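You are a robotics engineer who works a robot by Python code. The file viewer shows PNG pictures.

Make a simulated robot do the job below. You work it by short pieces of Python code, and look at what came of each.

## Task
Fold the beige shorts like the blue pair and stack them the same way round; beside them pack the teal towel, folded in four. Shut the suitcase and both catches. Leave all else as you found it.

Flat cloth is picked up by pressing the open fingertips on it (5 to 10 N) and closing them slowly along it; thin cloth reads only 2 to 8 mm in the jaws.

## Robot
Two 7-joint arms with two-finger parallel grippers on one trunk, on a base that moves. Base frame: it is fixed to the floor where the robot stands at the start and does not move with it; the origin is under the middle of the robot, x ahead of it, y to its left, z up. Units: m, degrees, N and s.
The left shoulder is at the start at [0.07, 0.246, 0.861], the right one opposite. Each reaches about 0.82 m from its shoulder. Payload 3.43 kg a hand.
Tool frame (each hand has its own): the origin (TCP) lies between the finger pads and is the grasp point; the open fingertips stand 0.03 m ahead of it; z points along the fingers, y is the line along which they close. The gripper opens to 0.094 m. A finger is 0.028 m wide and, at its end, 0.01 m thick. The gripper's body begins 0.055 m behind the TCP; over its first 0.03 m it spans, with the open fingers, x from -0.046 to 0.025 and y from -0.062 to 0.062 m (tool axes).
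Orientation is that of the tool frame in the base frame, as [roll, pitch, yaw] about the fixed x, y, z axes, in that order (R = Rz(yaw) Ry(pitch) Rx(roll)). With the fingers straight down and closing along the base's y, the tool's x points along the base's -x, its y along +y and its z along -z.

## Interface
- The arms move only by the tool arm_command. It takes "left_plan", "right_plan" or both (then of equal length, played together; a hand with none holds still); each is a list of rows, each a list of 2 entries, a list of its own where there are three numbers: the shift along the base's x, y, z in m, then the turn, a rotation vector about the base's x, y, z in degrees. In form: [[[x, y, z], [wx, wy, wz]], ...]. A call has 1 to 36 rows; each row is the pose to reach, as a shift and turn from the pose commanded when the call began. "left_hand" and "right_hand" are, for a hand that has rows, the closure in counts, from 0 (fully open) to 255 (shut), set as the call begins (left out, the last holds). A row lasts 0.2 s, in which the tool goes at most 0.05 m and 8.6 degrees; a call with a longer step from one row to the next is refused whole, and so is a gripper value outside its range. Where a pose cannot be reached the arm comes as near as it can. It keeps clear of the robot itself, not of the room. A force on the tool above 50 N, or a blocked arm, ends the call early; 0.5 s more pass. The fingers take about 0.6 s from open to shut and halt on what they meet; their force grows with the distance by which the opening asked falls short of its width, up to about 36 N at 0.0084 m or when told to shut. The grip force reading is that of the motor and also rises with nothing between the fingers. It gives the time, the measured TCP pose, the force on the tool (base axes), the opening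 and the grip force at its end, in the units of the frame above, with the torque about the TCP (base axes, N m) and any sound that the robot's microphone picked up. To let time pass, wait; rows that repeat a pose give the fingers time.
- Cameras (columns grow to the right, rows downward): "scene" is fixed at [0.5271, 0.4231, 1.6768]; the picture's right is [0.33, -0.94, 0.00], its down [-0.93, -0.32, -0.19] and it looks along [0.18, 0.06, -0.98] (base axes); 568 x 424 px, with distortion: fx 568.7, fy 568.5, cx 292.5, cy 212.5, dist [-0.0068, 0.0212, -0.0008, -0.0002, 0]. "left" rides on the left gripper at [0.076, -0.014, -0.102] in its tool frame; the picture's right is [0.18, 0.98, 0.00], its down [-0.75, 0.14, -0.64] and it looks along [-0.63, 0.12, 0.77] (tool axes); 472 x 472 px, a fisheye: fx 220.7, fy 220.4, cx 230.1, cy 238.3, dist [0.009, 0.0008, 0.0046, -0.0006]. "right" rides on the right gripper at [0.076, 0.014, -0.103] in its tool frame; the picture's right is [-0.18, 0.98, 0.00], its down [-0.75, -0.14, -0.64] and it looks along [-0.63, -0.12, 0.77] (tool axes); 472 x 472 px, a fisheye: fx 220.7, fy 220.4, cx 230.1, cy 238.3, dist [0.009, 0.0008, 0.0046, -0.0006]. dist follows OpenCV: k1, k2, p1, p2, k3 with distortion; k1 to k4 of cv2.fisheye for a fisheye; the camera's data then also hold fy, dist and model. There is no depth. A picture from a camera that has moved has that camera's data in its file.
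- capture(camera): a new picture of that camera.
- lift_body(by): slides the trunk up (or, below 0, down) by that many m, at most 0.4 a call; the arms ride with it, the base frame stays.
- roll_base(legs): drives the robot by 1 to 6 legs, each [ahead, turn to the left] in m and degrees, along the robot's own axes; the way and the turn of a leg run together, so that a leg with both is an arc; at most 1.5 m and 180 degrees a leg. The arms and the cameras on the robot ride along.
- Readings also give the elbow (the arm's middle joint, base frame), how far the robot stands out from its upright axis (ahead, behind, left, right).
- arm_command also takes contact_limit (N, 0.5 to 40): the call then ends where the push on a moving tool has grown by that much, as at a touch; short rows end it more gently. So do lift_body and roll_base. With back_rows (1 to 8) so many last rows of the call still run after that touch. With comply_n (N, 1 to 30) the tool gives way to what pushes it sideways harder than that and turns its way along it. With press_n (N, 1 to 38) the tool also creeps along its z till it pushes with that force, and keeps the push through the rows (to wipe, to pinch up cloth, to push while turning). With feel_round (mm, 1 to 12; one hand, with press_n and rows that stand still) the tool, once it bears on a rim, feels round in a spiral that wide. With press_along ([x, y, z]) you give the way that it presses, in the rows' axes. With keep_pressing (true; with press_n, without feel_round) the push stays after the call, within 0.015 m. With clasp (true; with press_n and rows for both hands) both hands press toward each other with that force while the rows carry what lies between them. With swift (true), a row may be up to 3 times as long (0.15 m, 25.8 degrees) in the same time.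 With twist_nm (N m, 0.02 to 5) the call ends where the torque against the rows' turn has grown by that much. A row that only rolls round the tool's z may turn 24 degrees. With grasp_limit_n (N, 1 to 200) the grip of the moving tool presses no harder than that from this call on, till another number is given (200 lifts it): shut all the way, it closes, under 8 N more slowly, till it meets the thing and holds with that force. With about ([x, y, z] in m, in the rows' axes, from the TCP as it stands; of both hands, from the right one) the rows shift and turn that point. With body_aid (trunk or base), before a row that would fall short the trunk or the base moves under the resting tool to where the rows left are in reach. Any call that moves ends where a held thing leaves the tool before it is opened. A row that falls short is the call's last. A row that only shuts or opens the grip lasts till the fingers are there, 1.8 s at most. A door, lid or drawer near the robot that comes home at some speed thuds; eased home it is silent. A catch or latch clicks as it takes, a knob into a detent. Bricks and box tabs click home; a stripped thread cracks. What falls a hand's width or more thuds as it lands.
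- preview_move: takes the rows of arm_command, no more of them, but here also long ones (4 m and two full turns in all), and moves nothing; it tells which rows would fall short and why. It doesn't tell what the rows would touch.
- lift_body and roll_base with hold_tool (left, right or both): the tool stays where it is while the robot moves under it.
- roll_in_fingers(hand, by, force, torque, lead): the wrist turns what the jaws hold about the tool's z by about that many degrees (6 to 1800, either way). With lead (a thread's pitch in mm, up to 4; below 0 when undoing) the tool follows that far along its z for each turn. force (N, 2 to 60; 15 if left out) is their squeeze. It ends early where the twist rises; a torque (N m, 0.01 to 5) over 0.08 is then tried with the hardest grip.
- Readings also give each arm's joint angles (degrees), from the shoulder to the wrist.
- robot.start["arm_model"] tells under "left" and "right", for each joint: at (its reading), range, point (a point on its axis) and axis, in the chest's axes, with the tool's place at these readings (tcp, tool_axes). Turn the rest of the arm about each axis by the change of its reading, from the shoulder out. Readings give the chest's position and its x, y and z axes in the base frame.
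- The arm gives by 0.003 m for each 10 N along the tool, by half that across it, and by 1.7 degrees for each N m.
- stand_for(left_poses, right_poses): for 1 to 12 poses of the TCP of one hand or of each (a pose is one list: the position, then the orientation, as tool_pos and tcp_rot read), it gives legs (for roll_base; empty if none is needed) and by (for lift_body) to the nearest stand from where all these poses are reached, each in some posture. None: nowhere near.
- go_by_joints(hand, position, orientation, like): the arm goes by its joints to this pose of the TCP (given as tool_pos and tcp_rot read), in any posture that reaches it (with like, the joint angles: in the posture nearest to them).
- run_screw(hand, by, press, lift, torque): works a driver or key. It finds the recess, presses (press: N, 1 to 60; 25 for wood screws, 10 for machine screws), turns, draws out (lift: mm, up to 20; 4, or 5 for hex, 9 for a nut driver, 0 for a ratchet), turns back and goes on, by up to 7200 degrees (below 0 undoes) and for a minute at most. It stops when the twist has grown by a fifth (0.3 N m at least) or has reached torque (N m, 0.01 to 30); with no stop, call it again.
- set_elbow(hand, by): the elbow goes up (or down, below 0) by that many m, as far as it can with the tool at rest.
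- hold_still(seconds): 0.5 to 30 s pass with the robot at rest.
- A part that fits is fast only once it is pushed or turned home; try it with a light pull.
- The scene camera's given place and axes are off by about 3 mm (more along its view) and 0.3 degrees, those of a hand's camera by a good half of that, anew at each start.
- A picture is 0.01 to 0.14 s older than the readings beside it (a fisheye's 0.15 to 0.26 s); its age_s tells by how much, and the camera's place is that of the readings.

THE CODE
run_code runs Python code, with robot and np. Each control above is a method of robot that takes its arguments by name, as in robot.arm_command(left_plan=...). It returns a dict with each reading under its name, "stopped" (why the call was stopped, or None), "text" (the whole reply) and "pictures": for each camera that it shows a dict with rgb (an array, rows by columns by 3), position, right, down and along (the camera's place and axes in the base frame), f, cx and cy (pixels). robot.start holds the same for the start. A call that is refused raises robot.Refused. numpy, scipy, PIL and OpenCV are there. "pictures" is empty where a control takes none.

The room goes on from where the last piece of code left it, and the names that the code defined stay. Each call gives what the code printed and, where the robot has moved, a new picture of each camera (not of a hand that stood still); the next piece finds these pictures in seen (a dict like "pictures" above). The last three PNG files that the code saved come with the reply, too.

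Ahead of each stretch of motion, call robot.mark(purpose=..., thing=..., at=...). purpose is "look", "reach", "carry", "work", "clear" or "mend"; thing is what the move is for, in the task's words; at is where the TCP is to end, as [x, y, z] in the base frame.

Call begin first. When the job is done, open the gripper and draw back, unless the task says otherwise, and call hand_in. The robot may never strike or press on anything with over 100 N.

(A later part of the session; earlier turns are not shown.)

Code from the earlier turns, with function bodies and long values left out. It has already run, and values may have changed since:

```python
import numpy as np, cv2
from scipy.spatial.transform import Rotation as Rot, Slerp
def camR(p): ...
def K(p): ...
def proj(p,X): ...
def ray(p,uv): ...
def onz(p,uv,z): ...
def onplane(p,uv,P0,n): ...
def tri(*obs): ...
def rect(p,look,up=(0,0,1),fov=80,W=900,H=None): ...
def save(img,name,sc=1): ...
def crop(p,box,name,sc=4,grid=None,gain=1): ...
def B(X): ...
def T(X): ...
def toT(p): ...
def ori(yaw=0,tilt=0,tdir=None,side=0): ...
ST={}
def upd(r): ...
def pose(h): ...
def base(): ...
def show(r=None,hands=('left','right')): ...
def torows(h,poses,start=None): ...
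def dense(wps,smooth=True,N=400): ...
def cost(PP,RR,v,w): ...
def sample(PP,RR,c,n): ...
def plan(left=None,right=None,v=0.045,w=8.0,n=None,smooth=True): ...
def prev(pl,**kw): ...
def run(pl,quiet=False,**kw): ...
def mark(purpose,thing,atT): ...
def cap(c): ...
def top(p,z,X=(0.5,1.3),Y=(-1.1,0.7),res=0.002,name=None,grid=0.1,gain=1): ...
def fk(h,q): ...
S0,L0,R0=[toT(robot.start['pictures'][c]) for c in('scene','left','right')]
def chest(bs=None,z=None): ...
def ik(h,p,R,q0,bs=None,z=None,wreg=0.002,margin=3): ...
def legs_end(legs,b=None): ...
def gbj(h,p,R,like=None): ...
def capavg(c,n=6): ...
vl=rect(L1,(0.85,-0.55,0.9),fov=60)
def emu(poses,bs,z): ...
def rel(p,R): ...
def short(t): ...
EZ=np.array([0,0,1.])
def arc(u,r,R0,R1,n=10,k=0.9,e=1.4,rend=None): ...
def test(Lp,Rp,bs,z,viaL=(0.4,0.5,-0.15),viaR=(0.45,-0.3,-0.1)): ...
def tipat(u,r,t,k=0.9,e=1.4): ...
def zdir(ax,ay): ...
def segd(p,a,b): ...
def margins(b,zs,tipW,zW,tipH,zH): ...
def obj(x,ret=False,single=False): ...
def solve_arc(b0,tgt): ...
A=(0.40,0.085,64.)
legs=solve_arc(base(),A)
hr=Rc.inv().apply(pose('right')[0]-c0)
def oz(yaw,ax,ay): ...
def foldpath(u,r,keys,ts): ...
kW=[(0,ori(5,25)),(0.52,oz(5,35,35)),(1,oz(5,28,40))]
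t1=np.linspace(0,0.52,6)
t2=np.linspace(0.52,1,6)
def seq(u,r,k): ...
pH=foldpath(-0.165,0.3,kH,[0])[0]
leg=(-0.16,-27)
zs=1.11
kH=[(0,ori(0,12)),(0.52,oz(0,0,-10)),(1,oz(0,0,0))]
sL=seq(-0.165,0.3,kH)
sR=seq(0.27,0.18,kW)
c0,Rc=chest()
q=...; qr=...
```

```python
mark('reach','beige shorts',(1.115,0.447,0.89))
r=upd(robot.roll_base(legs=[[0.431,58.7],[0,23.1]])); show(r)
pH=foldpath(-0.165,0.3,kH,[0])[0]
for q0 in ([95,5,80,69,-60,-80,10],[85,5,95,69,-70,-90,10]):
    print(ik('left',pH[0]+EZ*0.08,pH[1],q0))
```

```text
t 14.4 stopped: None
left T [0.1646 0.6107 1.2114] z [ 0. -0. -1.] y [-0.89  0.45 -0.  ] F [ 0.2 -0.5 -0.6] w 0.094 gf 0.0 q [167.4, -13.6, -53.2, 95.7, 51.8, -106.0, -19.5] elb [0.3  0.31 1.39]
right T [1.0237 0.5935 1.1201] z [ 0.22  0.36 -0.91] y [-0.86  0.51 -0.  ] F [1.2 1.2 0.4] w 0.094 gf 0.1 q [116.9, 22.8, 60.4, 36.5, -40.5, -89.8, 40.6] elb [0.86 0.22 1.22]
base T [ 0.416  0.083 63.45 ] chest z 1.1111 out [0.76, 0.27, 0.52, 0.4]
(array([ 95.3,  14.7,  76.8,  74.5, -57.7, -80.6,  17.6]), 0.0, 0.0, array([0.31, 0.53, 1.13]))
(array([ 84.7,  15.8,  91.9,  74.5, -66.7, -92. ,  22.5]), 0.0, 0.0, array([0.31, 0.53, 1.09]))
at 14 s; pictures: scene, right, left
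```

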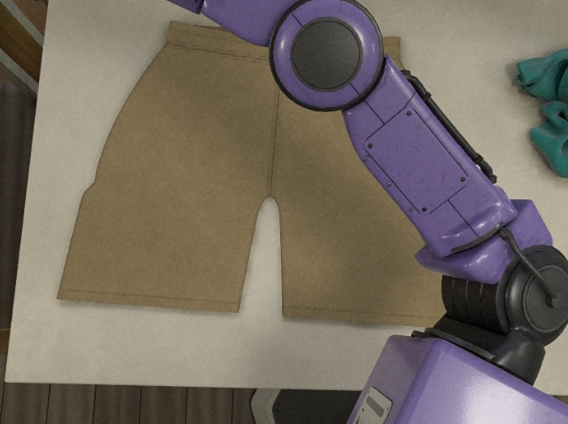

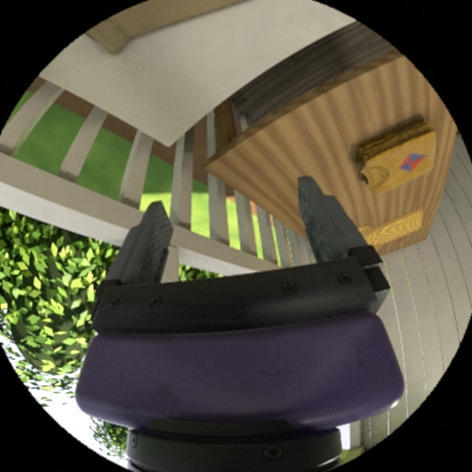

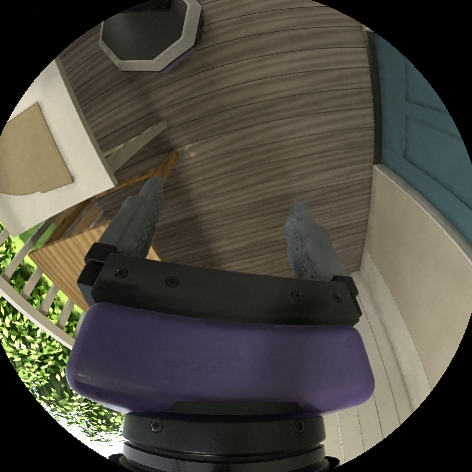

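```python
L2,R3=toT(seen['left']),toT(seen['right'])
print('hem corner seen',onz(L2,(74,183),0.78),' waist corner seen',onz(R3,(116,55),0.78))
def tcp_at(tip,R): return np.asarray(tip,float)-0.03*R.as_matrix()[:,2]
RH=ori(4,12); RW=ori(0,25)
tipH=np.array([0.688,0.583,0.78]); tipW=np.array([1.118,0.447,0.78])
mark('reach','beige shorts, left hem corner',tcp_at(tipH,RH)+EZ*0.10)
r=gbj('left',tcp_at(tipH,RH)+EZ*0.10,RH,like=[90,15,85,74,-62,-86,20])
pl=plan(left=[(tcp_at(tipH,RH)+EZ*0.035,RH)],right=[(tcp_at(tipW,RW)+EZ*0.10,ori(4,25)),(tcp_at(tipW,RW)+EZ*0.035,RW)])
prev(pl)
mark('reach','beige shorts, left waist and hem corners',tcp_at(tipW,RW)+EZ*0.035)
r=run(pl,left_hand=95,right_hand=95)
```

```text
hem corner seen [0.6677 0.6181 0.78  ]  waist corner seen [1.1379 0.4697 0.78  ]
t 18.1 stopped: None
left T [0.6818 0.583  0.9086] z [ 0.21  0.01 -0.98] y [-0.07  1.   -0.  ] F [-0.  -0.7 -0.1] w 0.094 gf 0.0 q [96.5, 15.4, 78.3, 76.4, -57.5, -83.0, 24.4] elb [0.31 0.53 1.14]
base T [ 0.416  0.083 63.45 ] chest z 1.1109 out [0.76, 0.27, 0.37, 0.4]
every row is in reach
t 20.4 stopped: None
  | left joints allow a turn about the tool's z of: [200.0, -200.0]
  | right joints allow a turn about the tool's z of: [120.0, -280.0]
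left T [0.6821 0.582  0.8448] z [ 0.21  0.02 -0.98] y [-0.07  1.    0.01] F [-0.2 -0.4 -0.1] w 0.059 gf 0.1 q [91.3, 13.9, 74.6, 74.8, -64.0, -75.4, 22.0] elb [0.32 0.53 1.11]
right T [1.1056 0.4465 0.842 ] z [ 0.42  0.   -0.91] y [-0.  1. -0.] F [0.7 0.8 0.7] w 0.059 gf 0.0 q [109.8, 37.5, 33.3, 66.4, -64.7, -65.4, 107.3] elb [0.92 0.17 1.17]
base T [ 0.416  0.083 63.45 ] chest z 1.1109 out [0.68, 0.27, 0.36, 0.49]
at 20 s; pictures: scene, right, left
```

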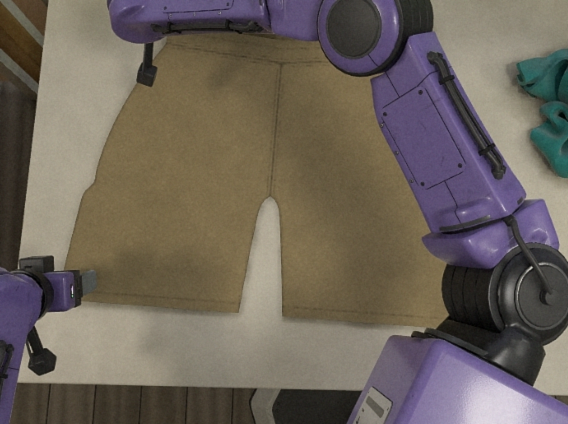

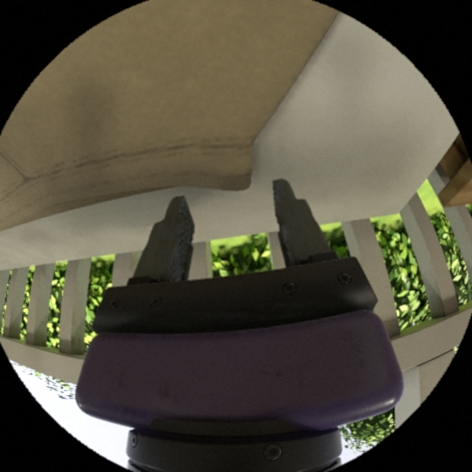

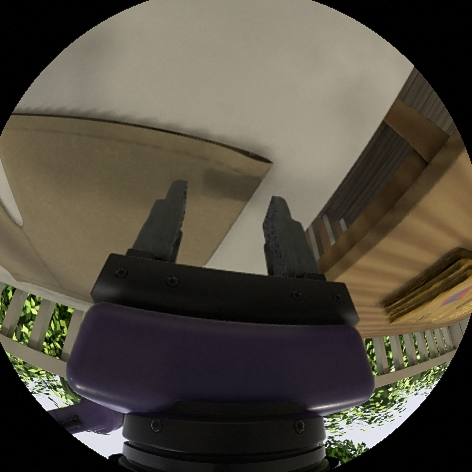

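```python
L3,R4=toT(seen['left']),toT(seen['right'])
print('hem',tri((L3,(272,163)),(S0,(57,298.5))),tri((L3,(272,163)),(L2,(74,183))),onz(L3,(272,163),0.78))
print('waist',tri((R4,(251,187)),(S0,(170.5,21))),tri((R4,(251,187)),(R3,(116,55))),onz(R4,(251,187),0.78))
top(L3,0.78,X=(0.6,0.85),Y=(0.45,0.7),res=0.0003,grid=0.02,name='a.png')
top(R4,0.78,X=(0.98,1.23),Y=(0.32,0.57),res=0.0003,grid=0.02,name='b.png')
crop(L3,(120,100,320,300),'c.png',5,20)
```

```text
hem (array([0.6631, 0.6053, 0.7933]), [1.3, 0.7]) (array([0.6808, 0.6182, 0.7647]), [2.9, 0.8]) [0.6708 0.6107 0.78  ]
waist (array([1.134 , 0.4614, 0.7923]), [2.3, 1.2]) (array([1.1324, 0.4669, 0.7937]), [5.1, 2.3]) [1.1512 0.4632 0.78  ]
at 20 s; pictures: a.png, b.png, c.png
```

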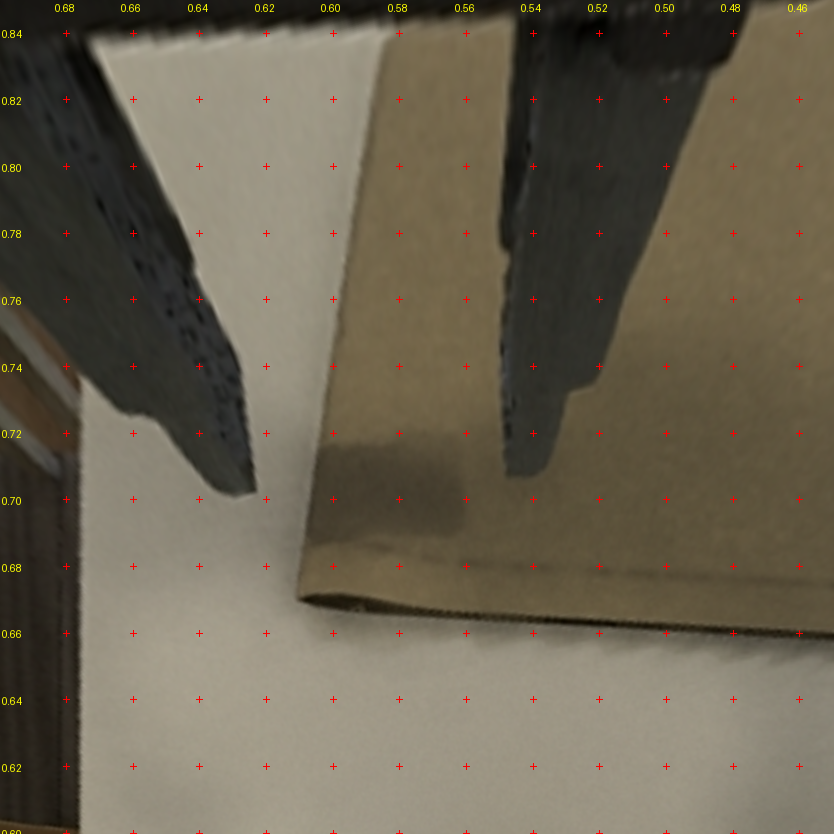

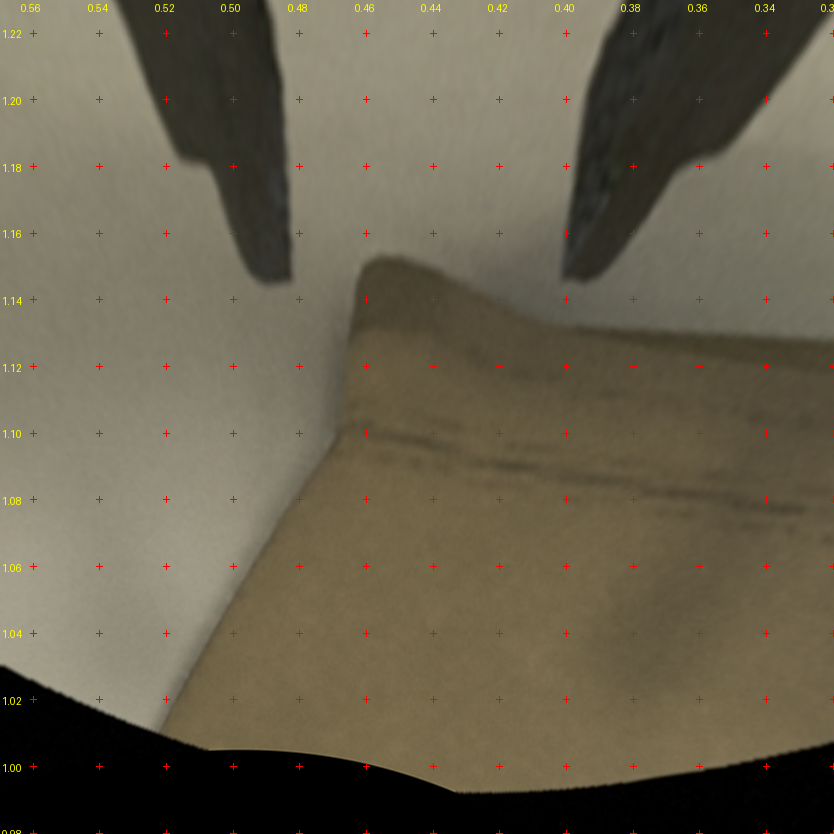

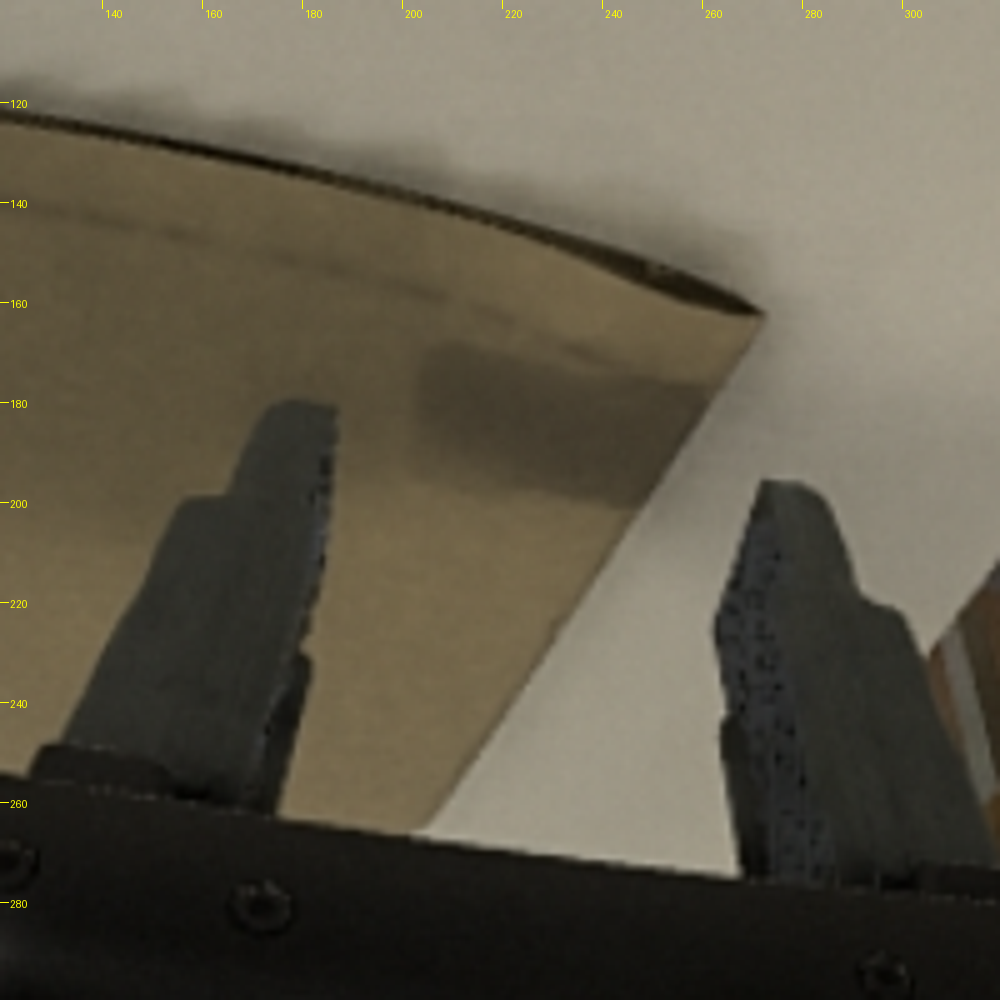

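```python
def hold(hands,n): return {h:[pose(h)]*n for h in hands}
def tip(h):
    p,R=pose(h); return p+0.03*R.as_matrix()[:,2]
DOWN=[0,0,-1]
tipH=np.array([0.692,0.591,0.790]); tipW=np.array([1.113,0.451,0.792])
pl=plan(left=[(tcp_at(tipH,RH),RH)],right=[(tcp_at(tipW,RW),RW)],v=0.015)
mark('reach','beige shorts, left waist and hem corners',tcp_at(tipW,RW)-EZ*0.01)
r=run(pl)
r=run(hold(('left','right'),6),press_n=7,press_along=DOWN)
print(tip('left'),tip('right'))
```

```text
t 21.4 stopped: None
  | left joints allow a turn about the tool's z of: [190.0, -200.0]
  | right joints allow a turn about the tool's z of: [120.0, -280.0]
left T [0.6854 0.5902 0.8194] z [ 0.21  0.01 -0.98] y [-0.07  1.   -0.  ] F [-0.1 -0.4 -0.4] w 0.059 gf 0.0 q [87.0, 12.6, 75.6, 70.2, -66.5, -73.7, 18.8] elb [0.33 0.53 1.09]
right T [1.0996 0.4514 0.819 ] z [ 0.42 -0.   -0.91] y [ 0.01  1.   -0.  ] F [0.9 0.5 1.1] w 0.059 gf 0.1 q [106.1, 35.4, 33.3, 64.1, -65.3, -63.0, 108.3] elb [0.92 0.18 1.16]
base T [ 0.416  0.083 63.45 ] chest z 1.114 out [0.68, 0.27, 0.36, 0.48]
t 22.9 stopped: None
  | left_mean force: [-0.14, 0.14, 3.94]
  | right_mean force: [0.75, 0.73, 2.84]
  | left joints allow a turn about the tool's z of: [190.0, -200.0]
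  | right joints allow a turn about the tool's z of: [120.0, -280.0]
left T [0.6854 0.5905 0.8142] z [ 0.21  0.01 -0.98] y [-0.07  1.   -0.01] F [-0.  -0.4  7.8] w 0.059 gf 0.0 q [86.5, 12.1, 75.2, 69.2, -66.2, -73.1, 17.9] elb [0.33 0.53 1.09]
right T [1.0997 0.4512 0.8155] z [ 0.42 -0.   -0.91] y [ 0.01  1.   -0.  ] F [1.3 1.1 5.6] w 0.059 gf 0.1 q [105.4, 35.0, 33.2, 63.5, -65.3, -62.5, 108.2] elb [0.91 0.18 1.16]
base T [ 0.416  0.083 63.45 ] chest z 1.114 out [0.68, 0.27, 0.35, 0.48]
[0.6918 0.5907 0.7849] [1.1124 0.4511 0.7883]
at 23 s; pictures: scene, right, left
```

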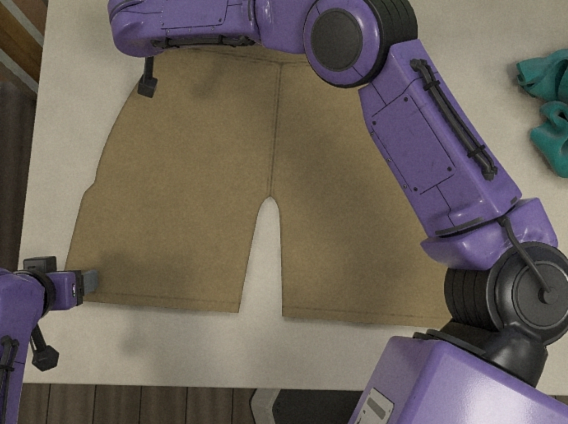

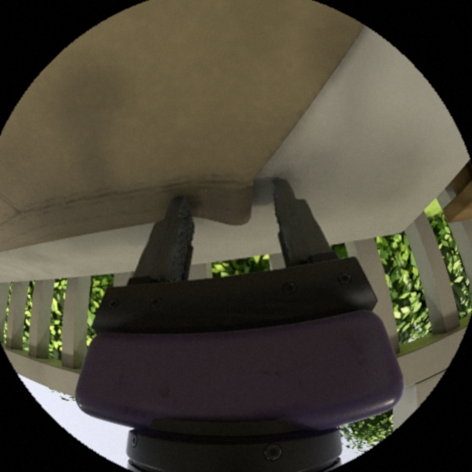

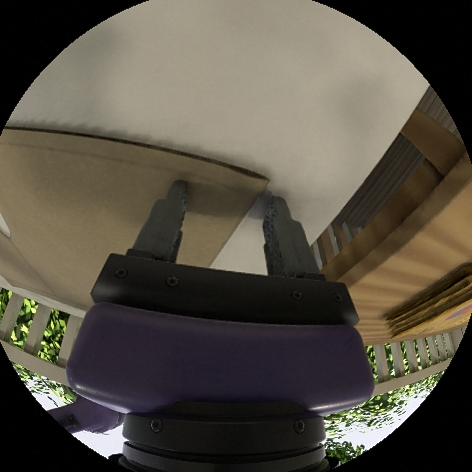

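```python
mark('work','beige shorts, pinch the left corners',pose('right')[0])
r=run(hold(('left','right'),8),press_n=7,press_along=DOWN,left_hand=255,right_hand=255,grasp_limit_n=34)
print(tip('left'),tip('right'))
a=cap('left'); b=cap('right')
save(np.hstack([rect(a,tip('left'),fov=50,W=600)['rgb'],rect(b,tip('right'),fov=50,W=600)['rgb']]),'a.png')
```

```text
t 29.5 stopped: None
  | left_mean force: [3.09, -0.92, 7.01]
  | right_mean force: [-0.25, 0.55, 7.14]
  | left joints allow a turn about the tool's z of: [190.0, -200.0]
  | right joints allow a turn about the tool's z of: [120.0, -280.0]
left T [0.6864 0.5885 0.8158] z [ 0.21  0.01 -0.98] y [-0.06  1.   -0.  ] F [ 2.7 -1.6  6.4] w 0.0043 gf 14.0 q [87.1, 12.0, 74.6, 69.6, -66.1, -72.6, 18.0] elb [0.33 0.53 1.09]
right T [1.0985 0.4507 0.8155] z [ 0.43  0.   -0.9 ] y [0. 1. 0.] F [-0.3  0.4  7.8] w 0.0043 gf 25.7 q [105.8, 35.0, 32.7, 64.2, -65.8, -61.9, 108.6] elb [0.91 0.18 1.16]
base T [ 0.416  0.083 63.45 ] chest z 1.1139 out [0.68, 0.27, 0.35, 0.48]
[0.6929 0.5888 0.7865] [1.1113 0.4507 0.7884]
at 30 s; pictures: scene, right, left, a.png
```

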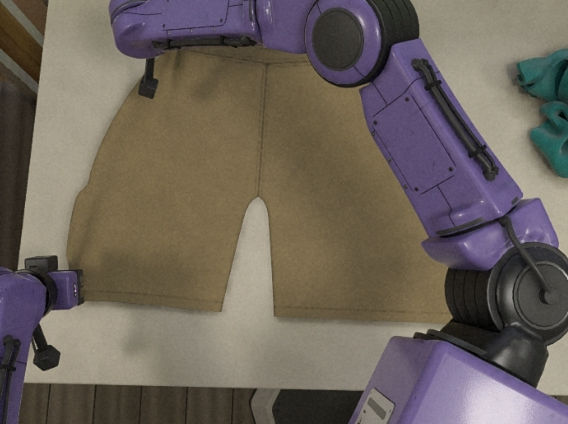

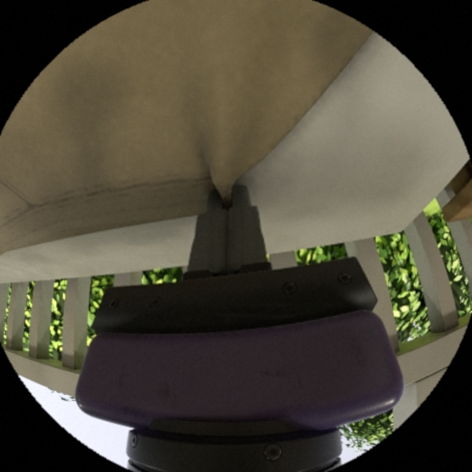

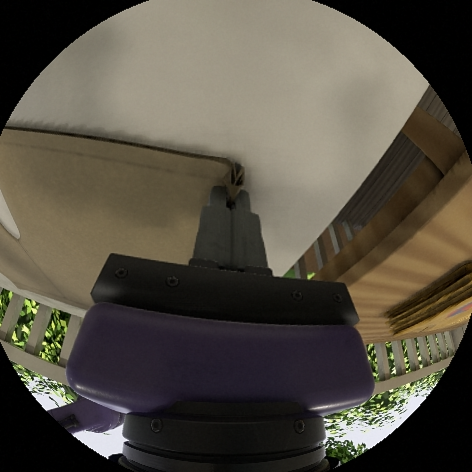

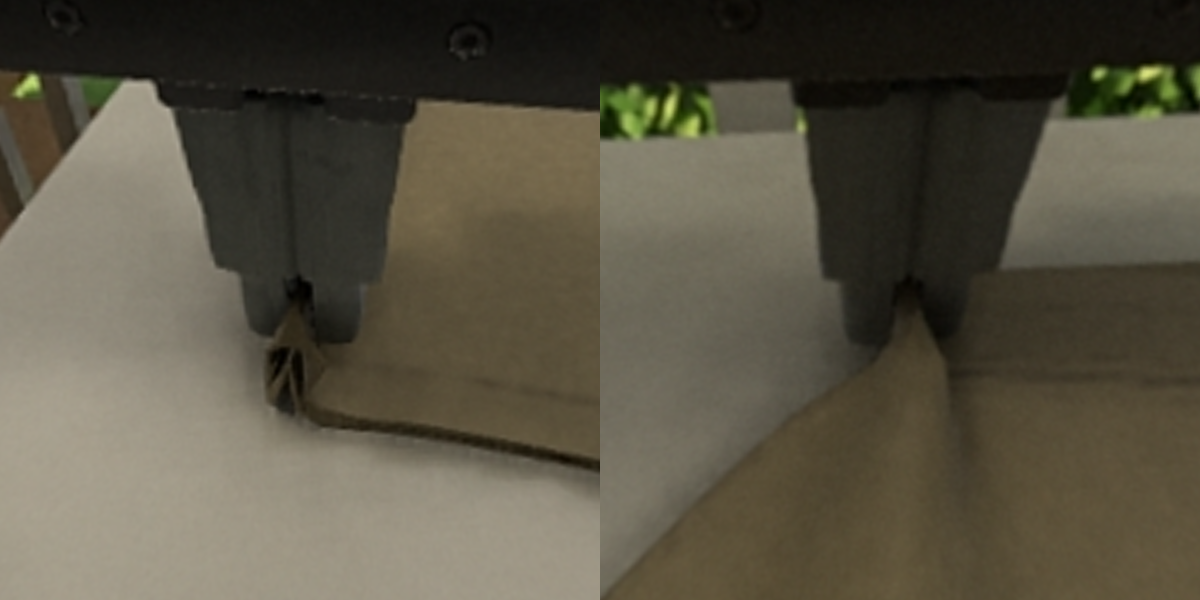

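```python
S1=cap('scene'); ZC=0.786
top(S1,ZC,X=(0.55,1.2),Y=(-0.1,0.68),res=0.0007,grid=0.05,name='a.png')
for n,uv in dict(hLi=(221.5,311),hRi=(274.5,315.5),cr=(258,196),wc=(267,65)).items(): print(n,onz(S1,uv,ZC))
for n,uv in dict(hLL=(57,298.5),hLi=(238.5,312),hRi=(282.5,315.5),hRR=(465.5,329),cr=(270,196),wc=(281,64),wL=(170.5,21),wR=(400,37)).items(): print('old',n,onz(S0,uv,ZC))
```

```text
hLi [0.65   0.3513 0.786 ]
hRi [0.645  0.2692 0.786 ]
cr [0.8333 0.3011 0.786 ]
wc [1.0596 0.2937 0.786 ]
old hLL [0.6633 0.6073 0.786 ]
old hLi [0.649 0.325 0.786]
old hRi [0.6452 0.2569 0.786 ]
old hRR [ 0.631  -0.0246  0.786 ]
old cr [0.8338 0.2818 0.786 ]
old wc [1.0619 0.2702 0.786 ]
old wL [1.1367 0.4612 0.786 ]
old wR [1.1158 0.0691 0.786 ]
at 30 s; pictures: a.png
```

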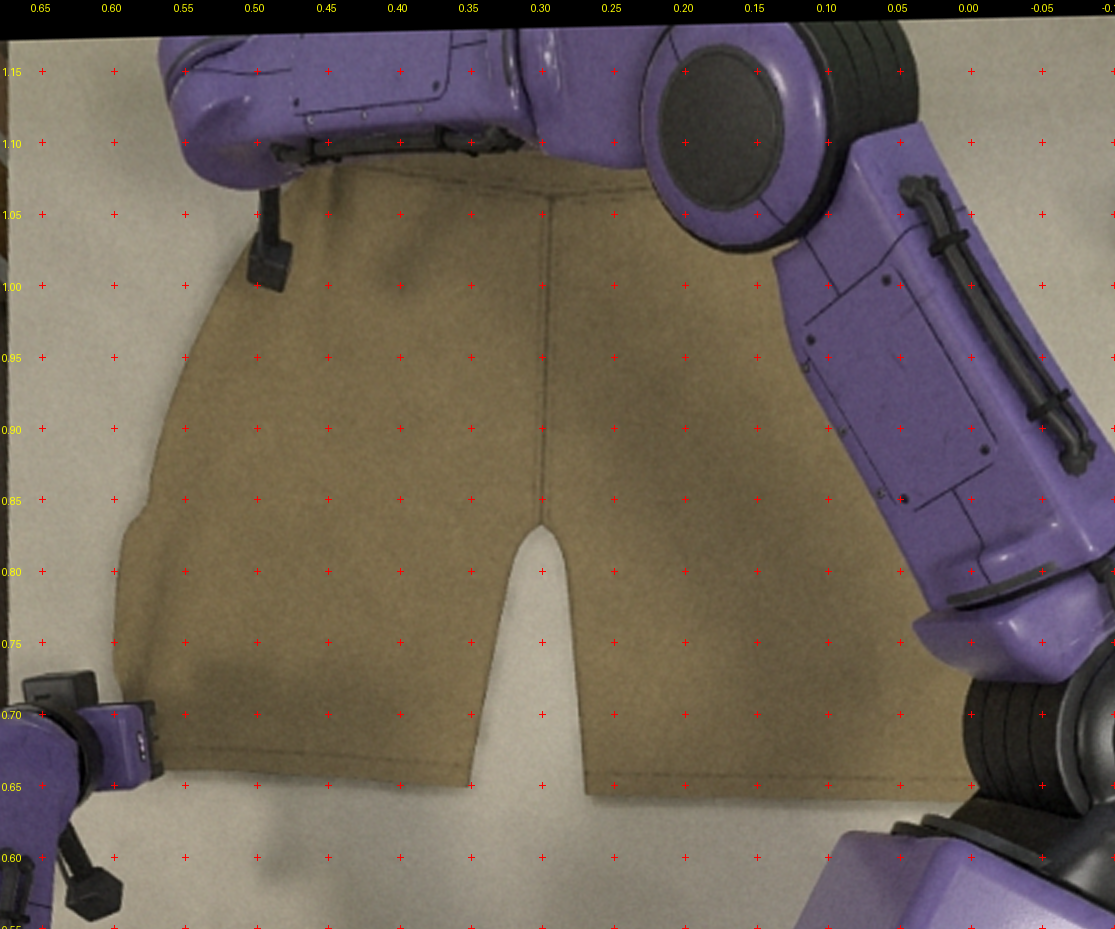

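```python
C0=np.array([0.8333,0.301,0]); a=np.radians(-1.85); U=np.array([np.cos(a),np.sin(a),0]); Nn=np.array([-np.sin(a),np.cos(a),0])
def fpath(tip0,tip1,H,keys,ts,e=1.4):
    tip0,tip1=np.asarray(tip0,float),np.asarray(tip1,float); mid=(tip0+tip1)/2; half=(tip0-tip1)/2
    sl=Slerp([k[0] for k in keys],Rot.concatenate([k[1] for k in keys])); out=[]
    for t in ts:
        c,s=np.cos(np.pi*t),np.sin(np.pi*t); rho=(abs(c)**e+abs(s)**e)**(-1/e)
        out.append((tcp_at(mid+half*rho*c+EZ*H*rho*s,sl(t)),sl(t)))
    return out
def lowest(p,R,w=0.094):
    pts=[(x,y,-0.055) for x in(-0.046,0.025) for y in(-0.062,0.062)]+[(0.1,y,-0.09) for y in(-0.035,0.035)]+[(x,y*(w/2+0.008),0.03) for x in(-0.012,0.012) for y in(-1,1)]
    z=(R.apply(pts)+p)[:,2]; return z[:4].min().round(3),z[4:6].min().round(3),z[6:].min().round(3)
h0,w0=tip('left'),tip('right')
h1=C0+U*(-0.154)+Nn*(-0.268)+EZ*0.800; w1=C0+U*0.273+Nn*(-0.150)+EZ*0.805
print(h1,w1)
kW=[(0,pose('right')[1]),(0.52,oz(0,35,33)),(1,oz(0,28,33))]; kH=[(0,pose('left')[1]),(0.52,oz(0,0,-8)),(1,oz(-4,0,8))]
t1=np.linspace(0,0.52,14)[1:]; t2=np.linspace(0.52,1,14)[1:]
H1,H2=fpath(h0,h1,0.25,kH,t1),fpath(h0,h1,0.25,kH,t2); W1,W2=fpath(w0,w1,0.135,kW,t1),fpath(w0,w1,0.135,kW,t2)
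print(lowest(*W2[-1],0.03),lowest(*H2[-1],0.03))
zs=ST['chest position'][2]
for leg in[(-0.16,-27),(-0.18,-27),(-0.2,-28)]:
    bm=legs_end([(leg[0]/2,leg[1]/2)]); bB=legs_end([leg])
    print(leg,bB,short(robot.preview_move(left_plan=torows('left',H1+emu(H1[-1:],bm,zs)+emu(H1[-1:]+H2,bB,zs)),right_plan=torows('right',W1+emu(W1[-1:],bm,zs)+emu(W1[-1:]+W2,bB,zs)))['text']))
```

```text
[0.6707 0.0381 0.8   ] [1.1013 0.1423 0.805 ]
(np.float64(0.829), np.float64(0.839), np.float64(0.789)) (np.float64(0.875), np.float64(0.915), np.float64(0.797))
(-0.16, -27) [ 0.3142 -0.0386 36.45  ] every row is in reach
(-0.18, -27) [ 0.3014 -0.0538 36.45  ] right hand would fall short: row 15 (row 15: the arm is stretched; short by 0.009 m and 1.0 degrees
(-0.2, -28) [ 0.2875 -0.0678 35.45  ] right hand would fall short: row 15, 16, 17, 18 (row 15: the arm is stretched; short by 0.043 m and 2.0 degrees
at 30 s; pictures: scene
```

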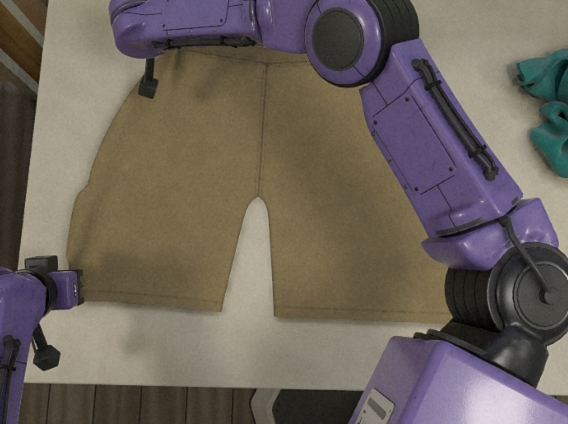

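```python
for leg in[(0,0),(-0.08,-15),(-0.11,-20),(-0.13,-23)]:
    bm=legs_end([(leg[0]/2,leg[1]/2)]); bB=legs_end([leg])
    print(leg,bB,short(robot.preview_move(left_plan=torows('left',H1+emu(H1[-1:],bm,zs)+emu(H1[-1:]+H2,bB,zs)),right_plan=torows('right',W1+emu(W1[-1:],bm,zs)+emu(W1[-1:]+W2,bB,zs)))['text']))
mark('work','beige shorts, fold leg on leg',W1[-1][0])
r=run(dict(left=H1,right=W1),grasp_limit_n=200)
```

```text
(0, 0) [ 0.4162  0.0827 63.45  ] left hand would fall short: row 21, 22, 23, 24, 25, 26, 27, 28 (row 21: the arm would meet the robot's body; short by 0.029 m and 1.0 degrees
(-0.08, -15) [ 0.3715  0.0166 48.45  ] left hand would fall short: row 27, 28 (row 27: the arm would meet the robot's body; short by 0.015 m and 1.0 degrees
(-0.11, -20) [ 0.351  -0.0052 43.45  ] every row is in reach
(-0.13, -23) [ 0.3366 -0.019  40.45  ] every row is in reach
t 32.7 stopped: None
  | left joints allow a turn about the tool's z of: [280.0, -160.0]
  | right joints allow a turn about the tool's z of: [80.0, -270.0]
left T [0.6804 0.3031 1.065 ] z [ 0.   -0.14 -0.99] y [-0.    0.99 -0.14] F [ 2.1 -0.3 -0.8] w 0.004 gf 13.1 q [121.7, -1.2, 86.7, 91.4, -20.9, -99.0, 57.0] elb [0.37 0.46 1.26]
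right T [1.0919 0.2737 0.9483] z [ 0.5   0.47 -0.73] y [-0.14  0.87  0.47] F [0.1 1.1 0.7] w 0.0043 gf 25.8 q [150.8, 117.8, 38.9, 120.7, -107.0, -83.4, 99.7] elb [ 0.89 -0.12  1.  ]
base T [ 0.416  0.083 63.45 ] chest z 1.1111 out [0.51, 0.27, 0.31, 0.58]
at 33 s; pictures: scene, right, left
```

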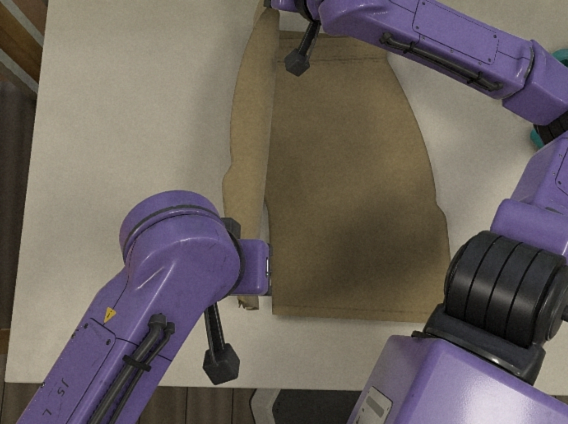

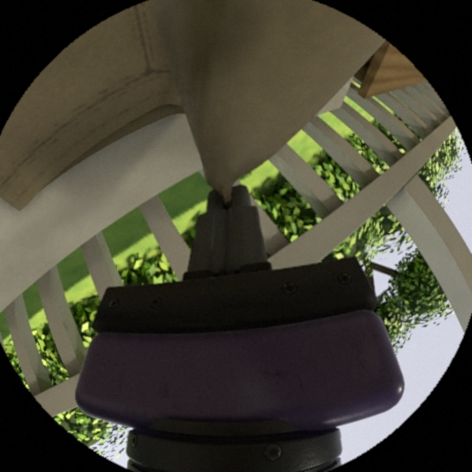

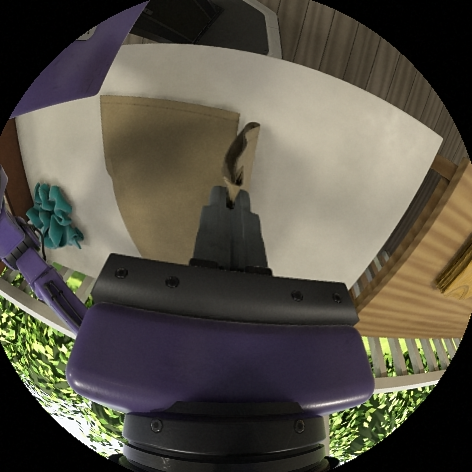

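```python
mark('work','beige shorts, fold leg on leg',W2[-1][0])
r=upd(robot.roll_base(legs=[[-0.135,-23]],hold_tool='both')); show(r)
S2=cap('scene'); top(S2,ZC,X=(0.55,1.2),Y=(-0.1,0.68),res=0.0007,grid=0.05,name='a.png')
prev(dict(left=H2,right=W2))
```

```text
t 40.4 stopped: None
left T [0.6787 0.3055 1.0649] z [ 0.   -0.14 -0.99] y [-0.01  0.99 -0.14] F [ 1.7  0.6 -0.9] w 0.004 gf 13.6 q [120.5, 22.2, 75.5, 88.5, -22.0, -104.1, 54.7] elb [0.36 0.43 1.25]
right T [1.0905 0.2794 0.9489] z [ 0.5   0.47 -0.73] y [-0.14  0.87  0.47] F [1.2 0.5 0. ] w 0.0043 gf 25.2 q [109.9, 26.2, 44.6, 59.6, -68.6, -35.5, 85.0] elb [ 0.82 -0.08  1.18]
base T [ 0.334 -0.024 40.55 ] chest z 1.1103 out [0.8, 0.27, 0.4, 0.43]
every row is in reach
at 41 s; pictures: scene, right, a.png
```

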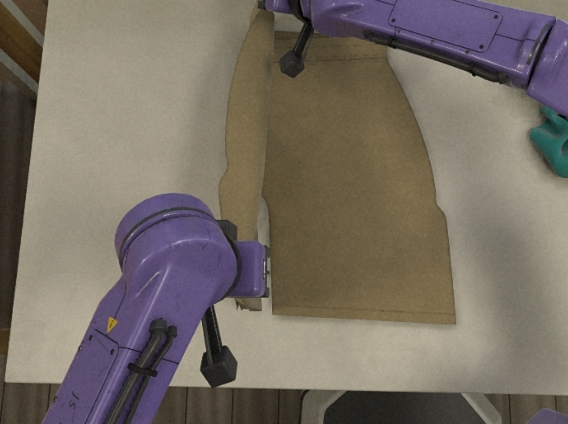

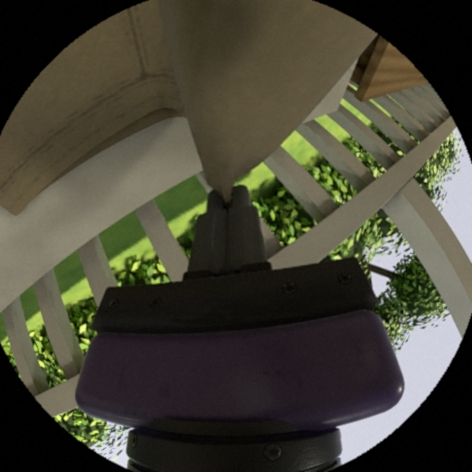

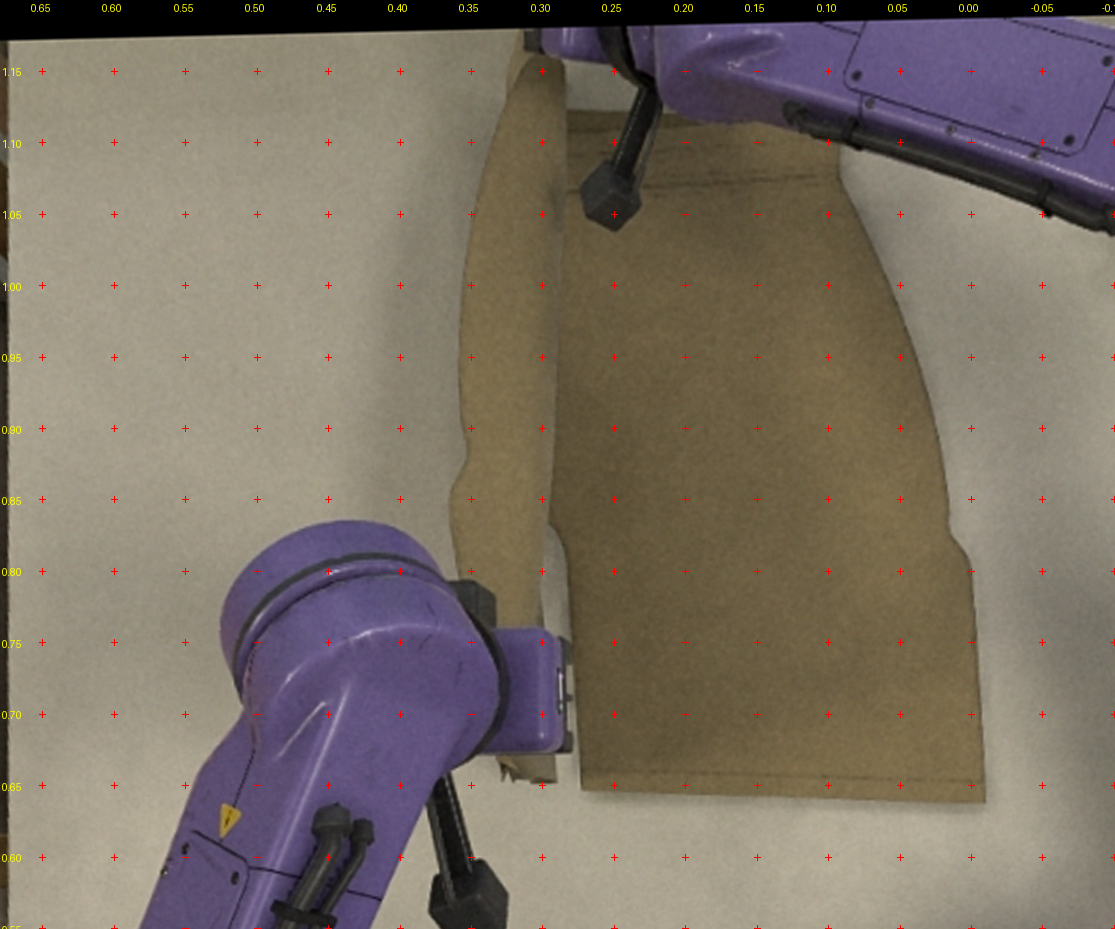

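```python
h1=np.array([0.668,0.040,0.800]); w1=np.array([1.099,0.140,0.805])
H2=fpath(h0,h1,0.25,kH,t2,e=1.55); W2=fpath(w0,w1,0.135,kW,t2,e=1.55)
r=run(dict(left=H2,right=W2))
S3=cap('scene'); top(S3,0.79,X=(0.55,1.2),Y=(-0.1,0.68),res=0.0007,grid=0.05,name='a.png')
```

```text
t 45.1 stopped: None
  | left joints allow a turn about the tool's z of: [280.0, -80.0]
  | right joints allow a turn about the tool's z of: [220.0, -250.0]
left T [0.6677 0.0357 0.8302] z [ 0.01  0.14 -0.99] y [0.07 0.99 0.14] F [2.5 0.8 1. ] w 0.004 gf 13.0 q [85.3, -17.4, 78.0, 87.9, -64.9, -104.6, 94.8] elb [0.5  0.3  1.08]
right T [1.0862 0.1247 0.8286] z [ 0.41  0.5  -0.77] y [-0.11  0.86  0.5 ] F [0.3 0.1 0.3] w 0.0043 gf 25.7 q [108.8, 49.6, 36.7, 79.5, -79.2, -19.1, 77.0] elb [ 0.83 -0.19  1.15]
base T [ 0.334 -0.024 40.55 ] chest z 1.1107 out [0.7, 0.27, 0.31, 0.53]
at 46 s; pictures: scene, right, left, a.png
```

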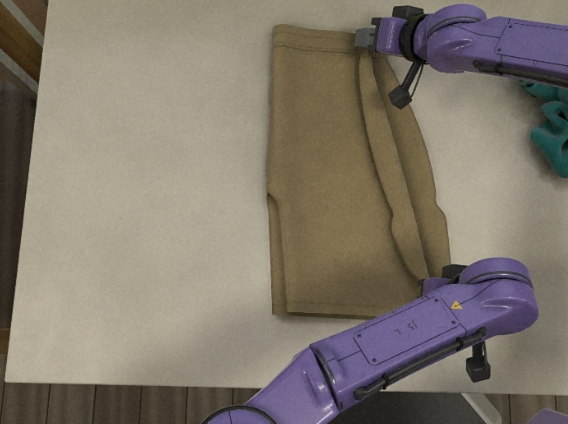

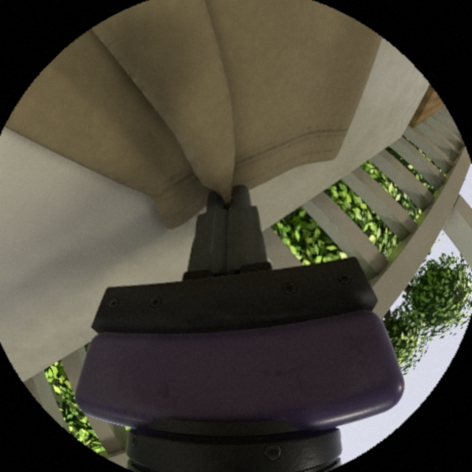

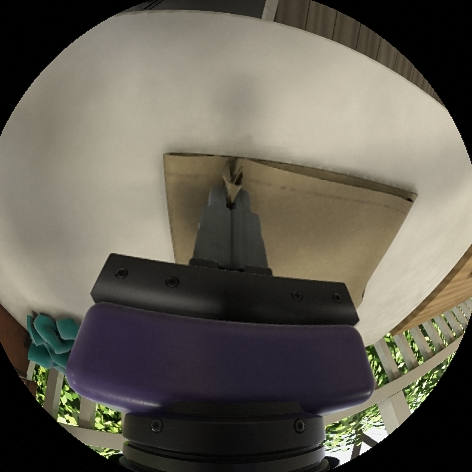

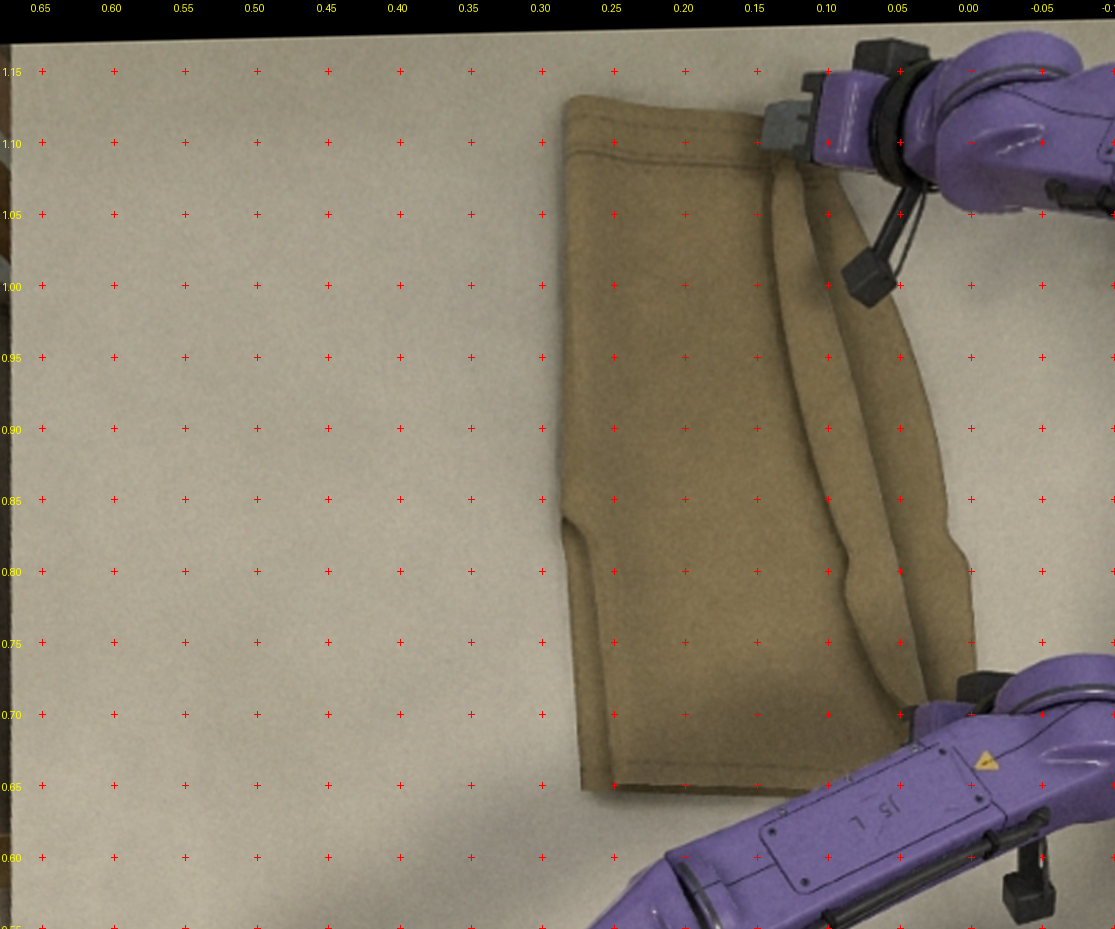

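```python
mark('clear','beige shorts',pose('right')[0]+EZ*0.008)
pl={h:[(pose(h)[0]+EZ*d,pose(h)[1]) for d in dd] for h,dd in(('left',(0,0,0)),('right',(0.002,0.005,0.006)))}
r=run(pl,left_hand=140,right_hand=150)
S3=cap('scene'); top(S3,0.79,X=(0.55,1.2),Y=(-0.1,0.45),res=0.0007,grid=0.05,name='a.png')
```

```text
t 47.0 stopped: None
  | left joints allow a turn about the tool's z of: [280.0, -80.0]
  | right joints allow a turn about the tool's z of: [220.0, -250.0]
left T [0.6681 0.0359 0.8301] z [-0.    0.14 -0.99] y [0.07 0.99 0.14] F [ 0.2 -0.4  0.2] w 0.0421 gf 0.1 q [85.2, -17.5, 78.1, 87.4, -64.3, -104.8, 94.4] elb [0.5  0.29 1.08]
right T [1.0867 0.1249 0.8341] z [ 0.41  0.5  -0.77] y [-0.11  0.86  0.5 ] F [ 1.5  0.8 -0.3] w 0.0382 gf 0.1 q [109.6, 49.8, 36.8, 79.8, -78.5, -20.0, 76.7] elb [ 0.83 -0.2   1.16]
base T [ 0.334 -0.024 40.55 ] chest z 1.1106 out [0.71, 0.27, 0.31, 0.53]
at 47 s; pictures: scene, right, left, a.png
```

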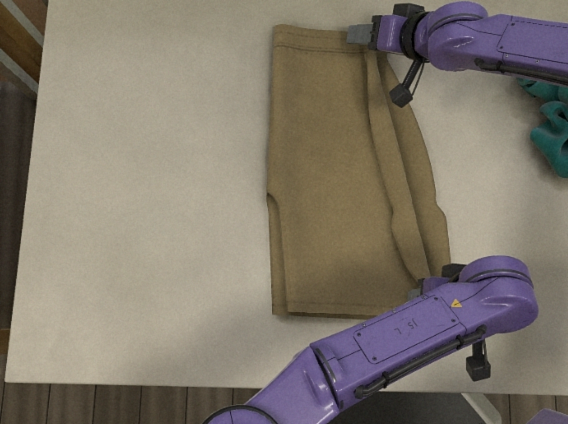

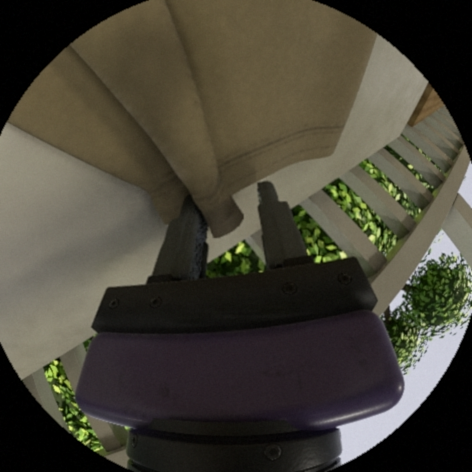

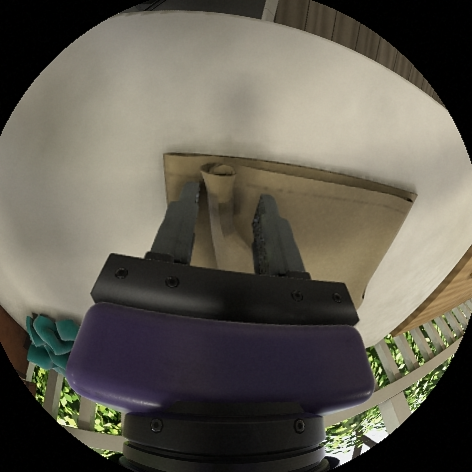

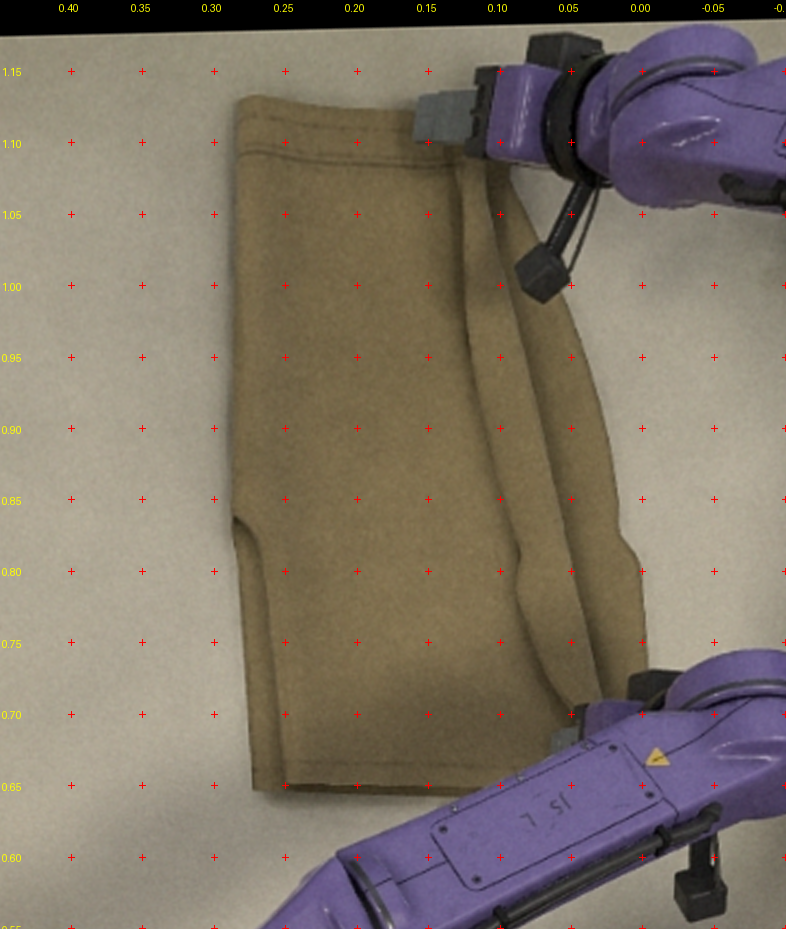

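```python
Ra,Rb=oz(-4,0,-12),oz(0,28,15)
pl=plan(left=[(tcp_at((0.668,0.005,0.801),oz(-4,0,-3)),oz(-4,0,-3)),(tcp_at((0.668,-0.035,0.802),Ra),Ra),(tcp_at((0.675,-0.05,0.85),Ra),Ra)],
        right=[(tcp_at((1.098,0.105,0.806),oz(0,28,22)),oz(0,28,22)),(tcp_at((1.097,0.065,0.804),Rb),Rb),(tcp_at((1.09,0.05,0.85),Rb),Rb)],v=0.015,w=4)
rr=prev(pl)
if 'short' not in rr['text']:
    mark('work','beige shorts, brush the side seam flat',pl['right'][-1][0])
    r=run(pl)
    S3=cap('scene'); top(S3,0.79,X=(0.55,1.2),Y=(-0.1,0.45),res=0.0007,grid=0.05,name='a.png')
```

```text
every row is in reach
t 49.4 stopped: None
  | left joints allow a turn about the tool's z of: [150.0, -90.0]
  | right joints allow a turn about the tool's z of: [200.0, -260.0]
left T [ 0.6744 -0.0442  0.8792] z [ 0.   -0.2  -0.98] y [ 0.07  0.98 -0.2 ] F [ 0.4 -0.  -0.7] w 0.0421 gf 0.1 q [80.5, -19.2, 88.1, 86.0, -65.1, -95.9, 89.1] elb [0.5  0.28 1.07]
right T [1.076  0.0431 0.8762] z [ 0.45  0.24 -0.86] y [-0.06  0.97  0.24] F [1.8 0.6 0.2] w 0.0382 gf 0.1 q [129.7, 54.1, 22.8, 92.3, -82.8, -40.1, 88.4] elb [ 0.81 -0.24  1.2 ]
base T [ 0.334 -0.024 40.55 ] chest z 1.1106 out [0.65, 0.27, 0.32, 0.55]
at 49 s; pictures: scene, right, left, a.png
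```

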